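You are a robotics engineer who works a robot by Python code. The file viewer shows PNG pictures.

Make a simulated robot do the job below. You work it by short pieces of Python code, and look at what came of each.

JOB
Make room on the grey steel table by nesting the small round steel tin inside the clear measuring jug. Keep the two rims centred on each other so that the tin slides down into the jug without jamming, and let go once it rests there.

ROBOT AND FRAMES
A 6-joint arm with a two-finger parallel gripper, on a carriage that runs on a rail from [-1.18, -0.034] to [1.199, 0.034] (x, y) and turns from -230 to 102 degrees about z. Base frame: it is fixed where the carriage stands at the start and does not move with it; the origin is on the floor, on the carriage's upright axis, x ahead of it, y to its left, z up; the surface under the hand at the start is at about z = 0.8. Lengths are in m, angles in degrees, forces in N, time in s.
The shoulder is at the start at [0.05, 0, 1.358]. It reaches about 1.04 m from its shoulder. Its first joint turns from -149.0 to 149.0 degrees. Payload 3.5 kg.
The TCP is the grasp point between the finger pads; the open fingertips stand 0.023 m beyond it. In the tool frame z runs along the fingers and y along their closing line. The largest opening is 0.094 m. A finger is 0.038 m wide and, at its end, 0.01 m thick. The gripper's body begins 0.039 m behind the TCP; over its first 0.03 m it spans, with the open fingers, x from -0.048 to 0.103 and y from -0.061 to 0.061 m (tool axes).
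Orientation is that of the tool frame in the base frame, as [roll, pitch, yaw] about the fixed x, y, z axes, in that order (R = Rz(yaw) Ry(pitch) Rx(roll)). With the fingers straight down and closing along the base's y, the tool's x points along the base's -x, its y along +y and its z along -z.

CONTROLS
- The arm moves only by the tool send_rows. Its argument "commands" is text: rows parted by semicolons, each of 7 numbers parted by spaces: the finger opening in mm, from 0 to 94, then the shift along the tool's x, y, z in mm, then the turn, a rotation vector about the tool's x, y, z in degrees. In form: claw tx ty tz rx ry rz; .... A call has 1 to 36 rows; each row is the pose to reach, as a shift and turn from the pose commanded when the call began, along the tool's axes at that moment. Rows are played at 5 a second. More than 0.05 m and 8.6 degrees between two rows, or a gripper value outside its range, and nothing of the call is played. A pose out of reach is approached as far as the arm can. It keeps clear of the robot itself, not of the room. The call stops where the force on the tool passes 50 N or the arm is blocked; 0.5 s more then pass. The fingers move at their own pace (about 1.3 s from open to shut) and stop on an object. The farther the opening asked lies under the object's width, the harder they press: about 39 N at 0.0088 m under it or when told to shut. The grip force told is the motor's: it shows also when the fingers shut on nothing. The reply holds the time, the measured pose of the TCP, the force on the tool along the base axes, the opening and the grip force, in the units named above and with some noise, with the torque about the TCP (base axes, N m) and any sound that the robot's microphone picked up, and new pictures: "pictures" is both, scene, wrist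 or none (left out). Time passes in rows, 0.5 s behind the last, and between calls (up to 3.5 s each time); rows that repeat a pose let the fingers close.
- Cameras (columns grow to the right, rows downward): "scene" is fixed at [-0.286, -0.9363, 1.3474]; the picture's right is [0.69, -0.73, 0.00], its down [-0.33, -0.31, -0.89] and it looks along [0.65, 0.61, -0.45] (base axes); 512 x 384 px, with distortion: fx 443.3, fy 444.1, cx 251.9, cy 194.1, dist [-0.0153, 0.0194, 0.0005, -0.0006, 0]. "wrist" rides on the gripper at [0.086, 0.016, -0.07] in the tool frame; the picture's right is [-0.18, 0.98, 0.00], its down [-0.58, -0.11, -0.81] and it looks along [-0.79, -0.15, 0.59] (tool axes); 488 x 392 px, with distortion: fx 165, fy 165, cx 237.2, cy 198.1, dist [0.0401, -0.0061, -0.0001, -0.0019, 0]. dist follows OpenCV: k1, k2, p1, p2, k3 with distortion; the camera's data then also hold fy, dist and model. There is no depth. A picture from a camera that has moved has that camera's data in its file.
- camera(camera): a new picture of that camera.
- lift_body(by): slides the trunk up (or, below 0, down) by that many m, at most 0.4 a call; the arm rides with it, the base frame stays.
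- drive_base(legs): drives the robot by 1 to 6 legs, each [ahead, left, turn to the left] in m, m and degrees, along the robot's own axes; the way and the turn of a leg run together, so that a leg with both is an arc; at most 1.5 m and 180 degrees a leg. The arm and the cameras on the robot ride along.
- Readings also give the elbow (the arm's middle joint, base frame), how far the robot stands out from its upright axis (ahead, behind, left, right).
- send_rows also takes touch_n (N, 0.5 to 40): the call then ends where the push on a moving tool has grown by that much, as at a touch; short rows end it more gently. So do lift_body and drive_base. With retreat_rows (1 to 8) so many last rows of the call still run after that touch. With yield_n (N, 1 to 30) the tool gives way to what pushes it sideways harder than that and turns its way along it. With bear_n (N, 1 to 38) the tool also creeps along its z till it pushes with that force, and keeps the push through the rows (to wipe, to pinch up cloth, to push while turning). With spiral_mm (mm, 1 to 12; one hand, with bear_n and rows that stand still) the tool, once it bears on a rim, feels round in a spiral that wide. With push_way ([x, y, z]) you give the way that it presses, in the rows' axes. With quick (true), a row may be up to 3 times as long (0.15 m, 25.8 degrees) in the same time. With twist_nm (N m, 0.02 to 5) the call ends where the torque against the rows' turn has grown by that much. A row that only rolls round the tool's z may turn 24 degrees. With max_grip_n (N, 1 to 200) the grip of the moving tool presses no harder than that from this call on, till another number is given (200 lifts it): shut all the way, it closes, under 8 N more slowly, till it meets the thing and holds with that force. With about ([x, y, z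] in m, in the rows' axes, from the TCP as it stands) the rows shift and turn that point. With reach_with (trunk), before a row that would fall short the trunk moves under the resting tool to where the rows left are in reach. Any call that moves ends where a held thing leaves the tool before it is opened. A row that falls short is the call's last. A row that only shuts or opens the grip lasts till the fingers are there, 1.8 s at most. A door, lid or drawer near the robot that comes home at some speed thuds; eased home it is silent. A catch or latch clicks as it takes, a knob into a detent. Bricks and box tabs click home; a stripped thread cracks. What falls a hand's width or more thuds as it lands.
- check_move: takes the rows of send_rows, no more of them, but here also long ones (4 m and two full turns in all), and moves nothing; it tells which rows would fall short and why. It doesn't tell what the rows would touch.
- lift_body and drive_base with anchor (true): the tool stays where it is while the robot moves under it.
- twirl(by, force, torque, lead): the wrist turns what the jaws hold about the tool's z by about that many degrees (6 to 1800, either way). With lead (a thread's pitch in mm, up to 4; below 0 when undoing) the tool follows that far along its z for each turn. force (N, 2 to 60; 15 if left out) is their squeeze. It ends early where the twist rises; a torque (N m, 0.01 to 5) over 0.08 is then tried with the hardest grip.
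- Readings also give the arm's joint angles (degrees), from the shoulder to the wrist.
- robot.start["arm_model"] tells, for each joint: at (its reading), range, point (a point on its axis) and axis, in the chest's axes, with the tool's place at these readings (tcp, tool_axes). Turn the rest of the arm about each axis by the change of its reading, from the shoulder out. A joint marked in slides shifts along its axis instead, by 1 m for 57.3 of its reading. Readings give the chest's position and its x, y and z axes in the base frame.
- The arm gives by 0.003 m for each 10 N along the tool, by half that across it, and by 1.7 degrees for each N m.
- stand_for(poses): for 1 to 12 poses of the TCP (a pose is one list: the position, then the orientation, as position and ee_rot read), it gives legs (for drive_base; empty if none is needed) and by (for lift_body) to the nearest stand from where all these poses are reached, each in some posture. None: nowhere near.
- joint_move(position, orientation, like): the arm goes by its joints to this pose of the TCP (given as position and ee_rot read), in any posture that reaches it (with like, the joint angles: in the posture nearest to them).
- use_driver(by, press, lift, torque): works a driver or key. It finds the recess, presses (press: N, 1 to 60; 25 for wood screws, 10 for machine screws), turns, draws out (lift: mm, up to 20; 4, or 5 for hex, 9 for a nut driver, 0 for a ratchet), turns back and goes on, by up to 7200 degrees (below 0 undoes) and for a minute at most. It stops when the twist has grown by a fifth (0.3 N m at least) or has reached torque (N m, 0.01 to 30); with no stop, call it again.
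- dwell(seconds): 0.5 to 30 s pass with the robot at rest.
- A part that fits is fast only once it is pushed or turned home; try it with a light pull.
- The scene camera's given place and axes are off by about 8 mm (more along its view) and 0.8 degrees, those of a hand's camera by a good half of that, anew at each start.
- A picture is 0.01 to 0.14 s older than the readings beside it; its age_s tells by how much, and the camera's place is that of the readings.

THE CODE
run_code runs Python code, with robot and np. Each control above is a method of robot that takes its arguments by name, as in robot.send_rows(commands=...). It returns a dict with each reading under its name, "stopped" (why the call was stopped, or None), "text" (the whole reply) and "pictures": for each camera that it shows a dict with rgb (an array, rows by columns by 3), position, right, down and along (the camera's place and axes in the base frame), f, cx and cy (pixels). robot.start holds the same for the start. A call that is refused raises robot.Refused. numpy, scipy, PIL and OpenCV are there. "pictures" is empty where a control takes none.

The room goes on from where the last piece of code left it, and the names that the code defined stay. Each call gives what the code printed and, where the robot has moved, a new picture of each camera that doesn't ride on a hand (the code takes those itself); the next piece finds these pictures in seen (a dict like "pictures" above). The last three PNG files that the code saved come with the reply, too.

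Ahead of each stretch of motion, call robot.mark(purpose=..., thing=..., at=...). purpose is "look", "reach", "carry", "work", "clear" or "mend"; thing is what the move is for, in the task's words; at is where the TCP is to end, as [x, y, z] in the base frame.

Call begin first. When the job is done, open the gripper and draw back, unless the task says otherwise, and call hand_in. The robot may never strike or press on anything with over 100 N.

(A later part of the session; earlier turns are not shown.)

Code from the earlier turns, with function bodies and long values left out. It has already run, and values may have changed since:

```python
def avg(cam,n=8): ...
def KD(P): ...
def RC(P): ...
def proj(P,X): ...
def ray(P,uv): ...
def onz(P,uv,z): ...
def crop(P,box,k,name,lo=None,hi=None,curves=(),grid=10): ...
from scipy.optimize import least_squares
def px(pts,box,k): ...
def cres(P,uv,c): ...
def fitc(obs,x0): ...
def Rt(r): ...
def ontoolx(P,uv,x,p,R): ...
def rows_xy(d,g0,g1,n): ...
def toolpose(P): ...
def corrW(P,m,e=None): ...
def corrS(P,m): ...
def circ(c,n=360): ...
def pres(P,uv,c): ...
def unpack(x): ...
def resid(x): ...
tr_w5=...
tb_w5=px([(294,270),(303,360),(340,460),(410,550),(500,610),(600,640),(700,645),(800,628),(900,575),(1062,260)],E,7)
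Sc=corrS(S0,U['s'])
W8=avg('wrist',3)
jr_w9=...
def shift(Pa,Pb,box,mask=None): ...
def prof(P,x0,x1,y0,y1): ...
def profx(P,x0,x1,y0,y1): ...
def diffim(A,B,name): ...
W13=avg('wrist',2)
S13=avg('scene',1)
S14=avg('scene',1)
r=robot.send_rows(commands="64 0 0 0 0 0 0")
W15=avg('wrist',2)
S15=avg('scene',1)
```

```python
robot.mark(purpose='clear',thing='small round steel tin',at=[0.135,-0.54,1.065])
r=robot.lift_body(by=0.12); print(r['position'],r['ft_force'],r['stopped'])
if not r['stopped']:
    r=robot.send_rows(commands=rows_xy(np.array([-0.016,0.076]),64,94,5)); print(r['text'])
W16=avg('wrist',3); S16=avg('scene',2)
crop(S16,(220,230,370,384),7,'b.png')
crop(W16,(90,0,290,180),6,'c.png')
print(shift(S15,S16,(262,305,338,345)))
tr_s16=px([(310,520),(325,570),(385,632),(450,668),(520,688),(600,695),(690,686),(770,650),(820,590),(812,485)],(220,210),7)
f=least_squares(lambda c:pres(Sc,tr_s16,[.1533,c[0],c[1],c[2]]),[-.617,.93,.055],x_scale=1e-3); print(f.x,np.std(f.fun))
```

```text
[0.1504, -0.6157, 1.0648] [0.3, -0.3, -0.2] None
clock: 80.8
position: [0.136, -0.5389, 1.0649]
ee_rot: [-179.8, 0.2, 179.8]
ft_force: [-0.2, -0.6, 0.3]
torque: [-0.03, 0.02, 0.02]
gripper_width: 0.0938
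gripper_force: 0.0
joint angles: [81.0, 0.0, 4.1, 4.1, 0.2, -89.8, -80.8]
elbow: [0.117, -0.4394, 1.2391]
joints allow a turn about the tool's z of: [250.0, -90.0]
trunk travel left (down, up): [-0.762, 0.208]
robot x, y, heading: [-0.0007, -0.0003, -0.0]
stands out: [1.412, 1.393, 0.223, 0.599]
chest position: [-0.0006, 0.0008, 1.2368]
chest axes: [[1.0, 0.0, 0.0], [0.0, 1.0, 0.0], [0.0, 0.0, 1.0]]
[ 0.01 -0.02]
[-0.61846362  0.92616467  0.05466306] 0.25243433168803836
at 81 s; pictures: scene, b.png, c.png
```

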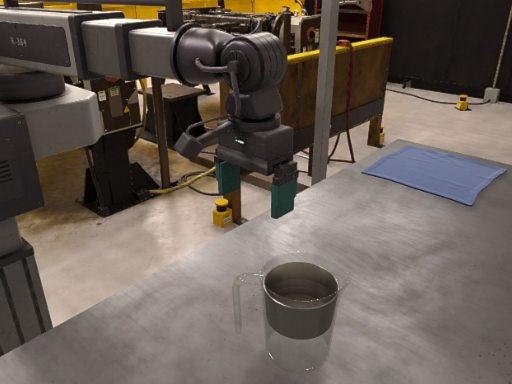

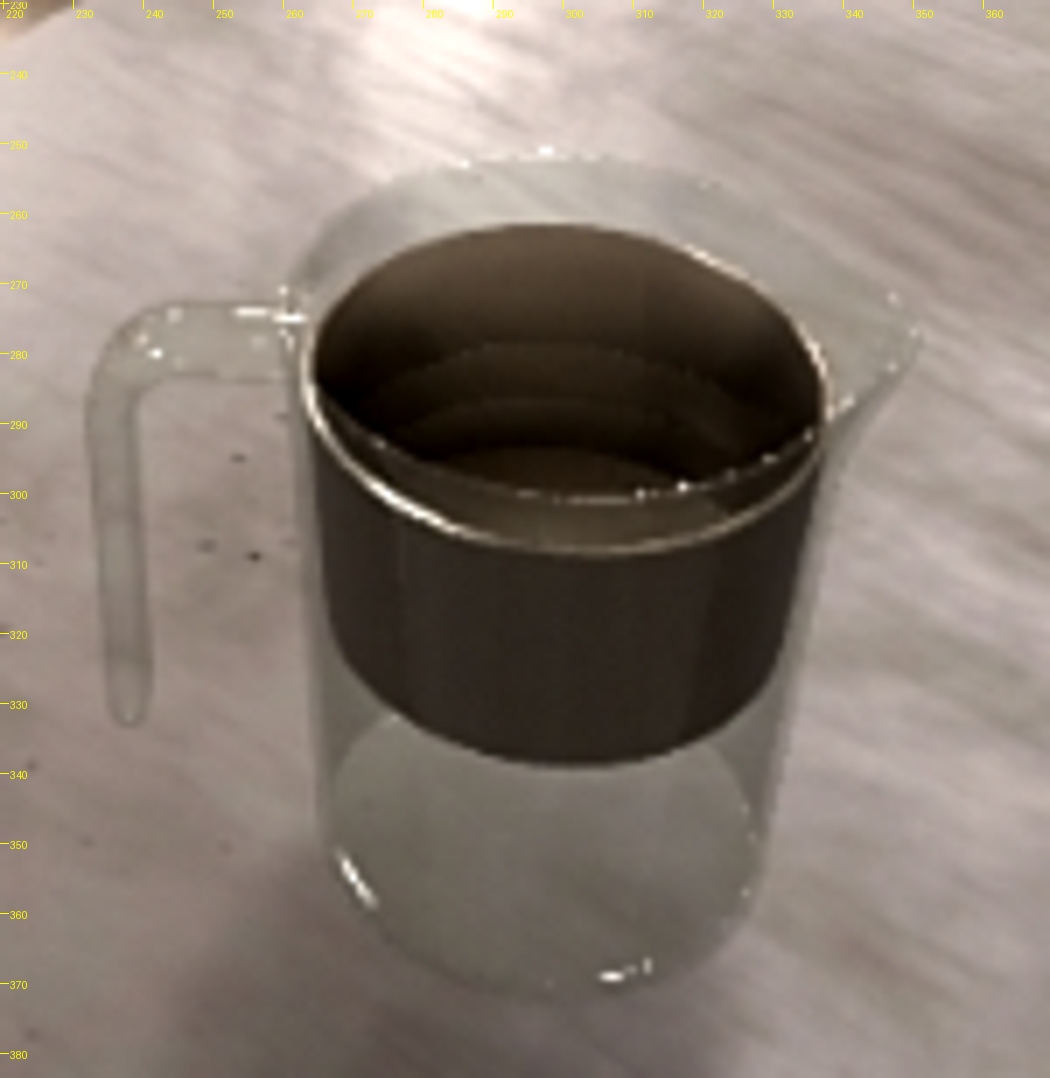

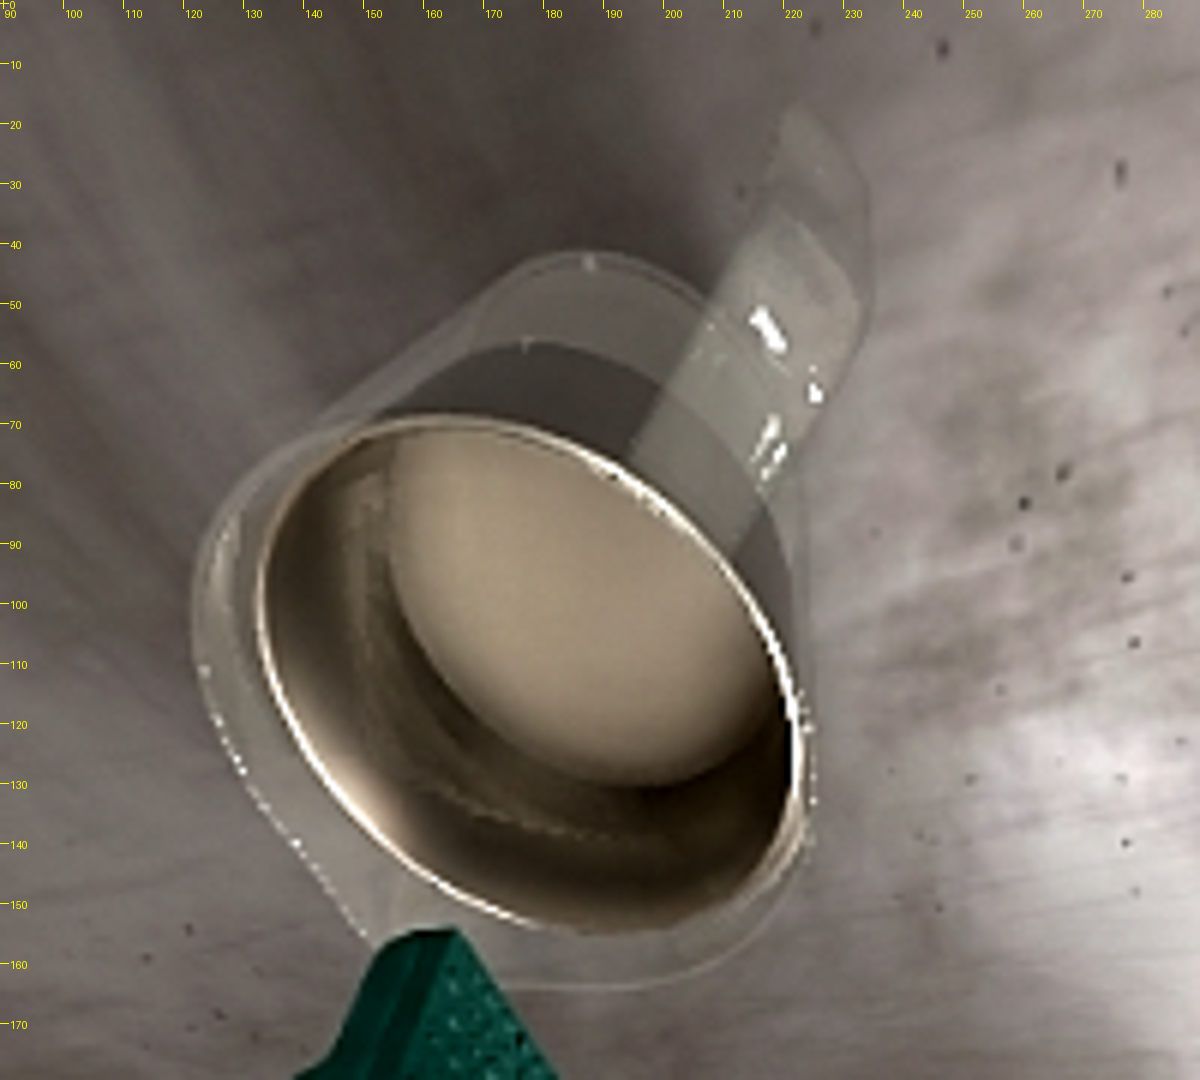

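Request:
hand_in()

```text
Handed in.
```

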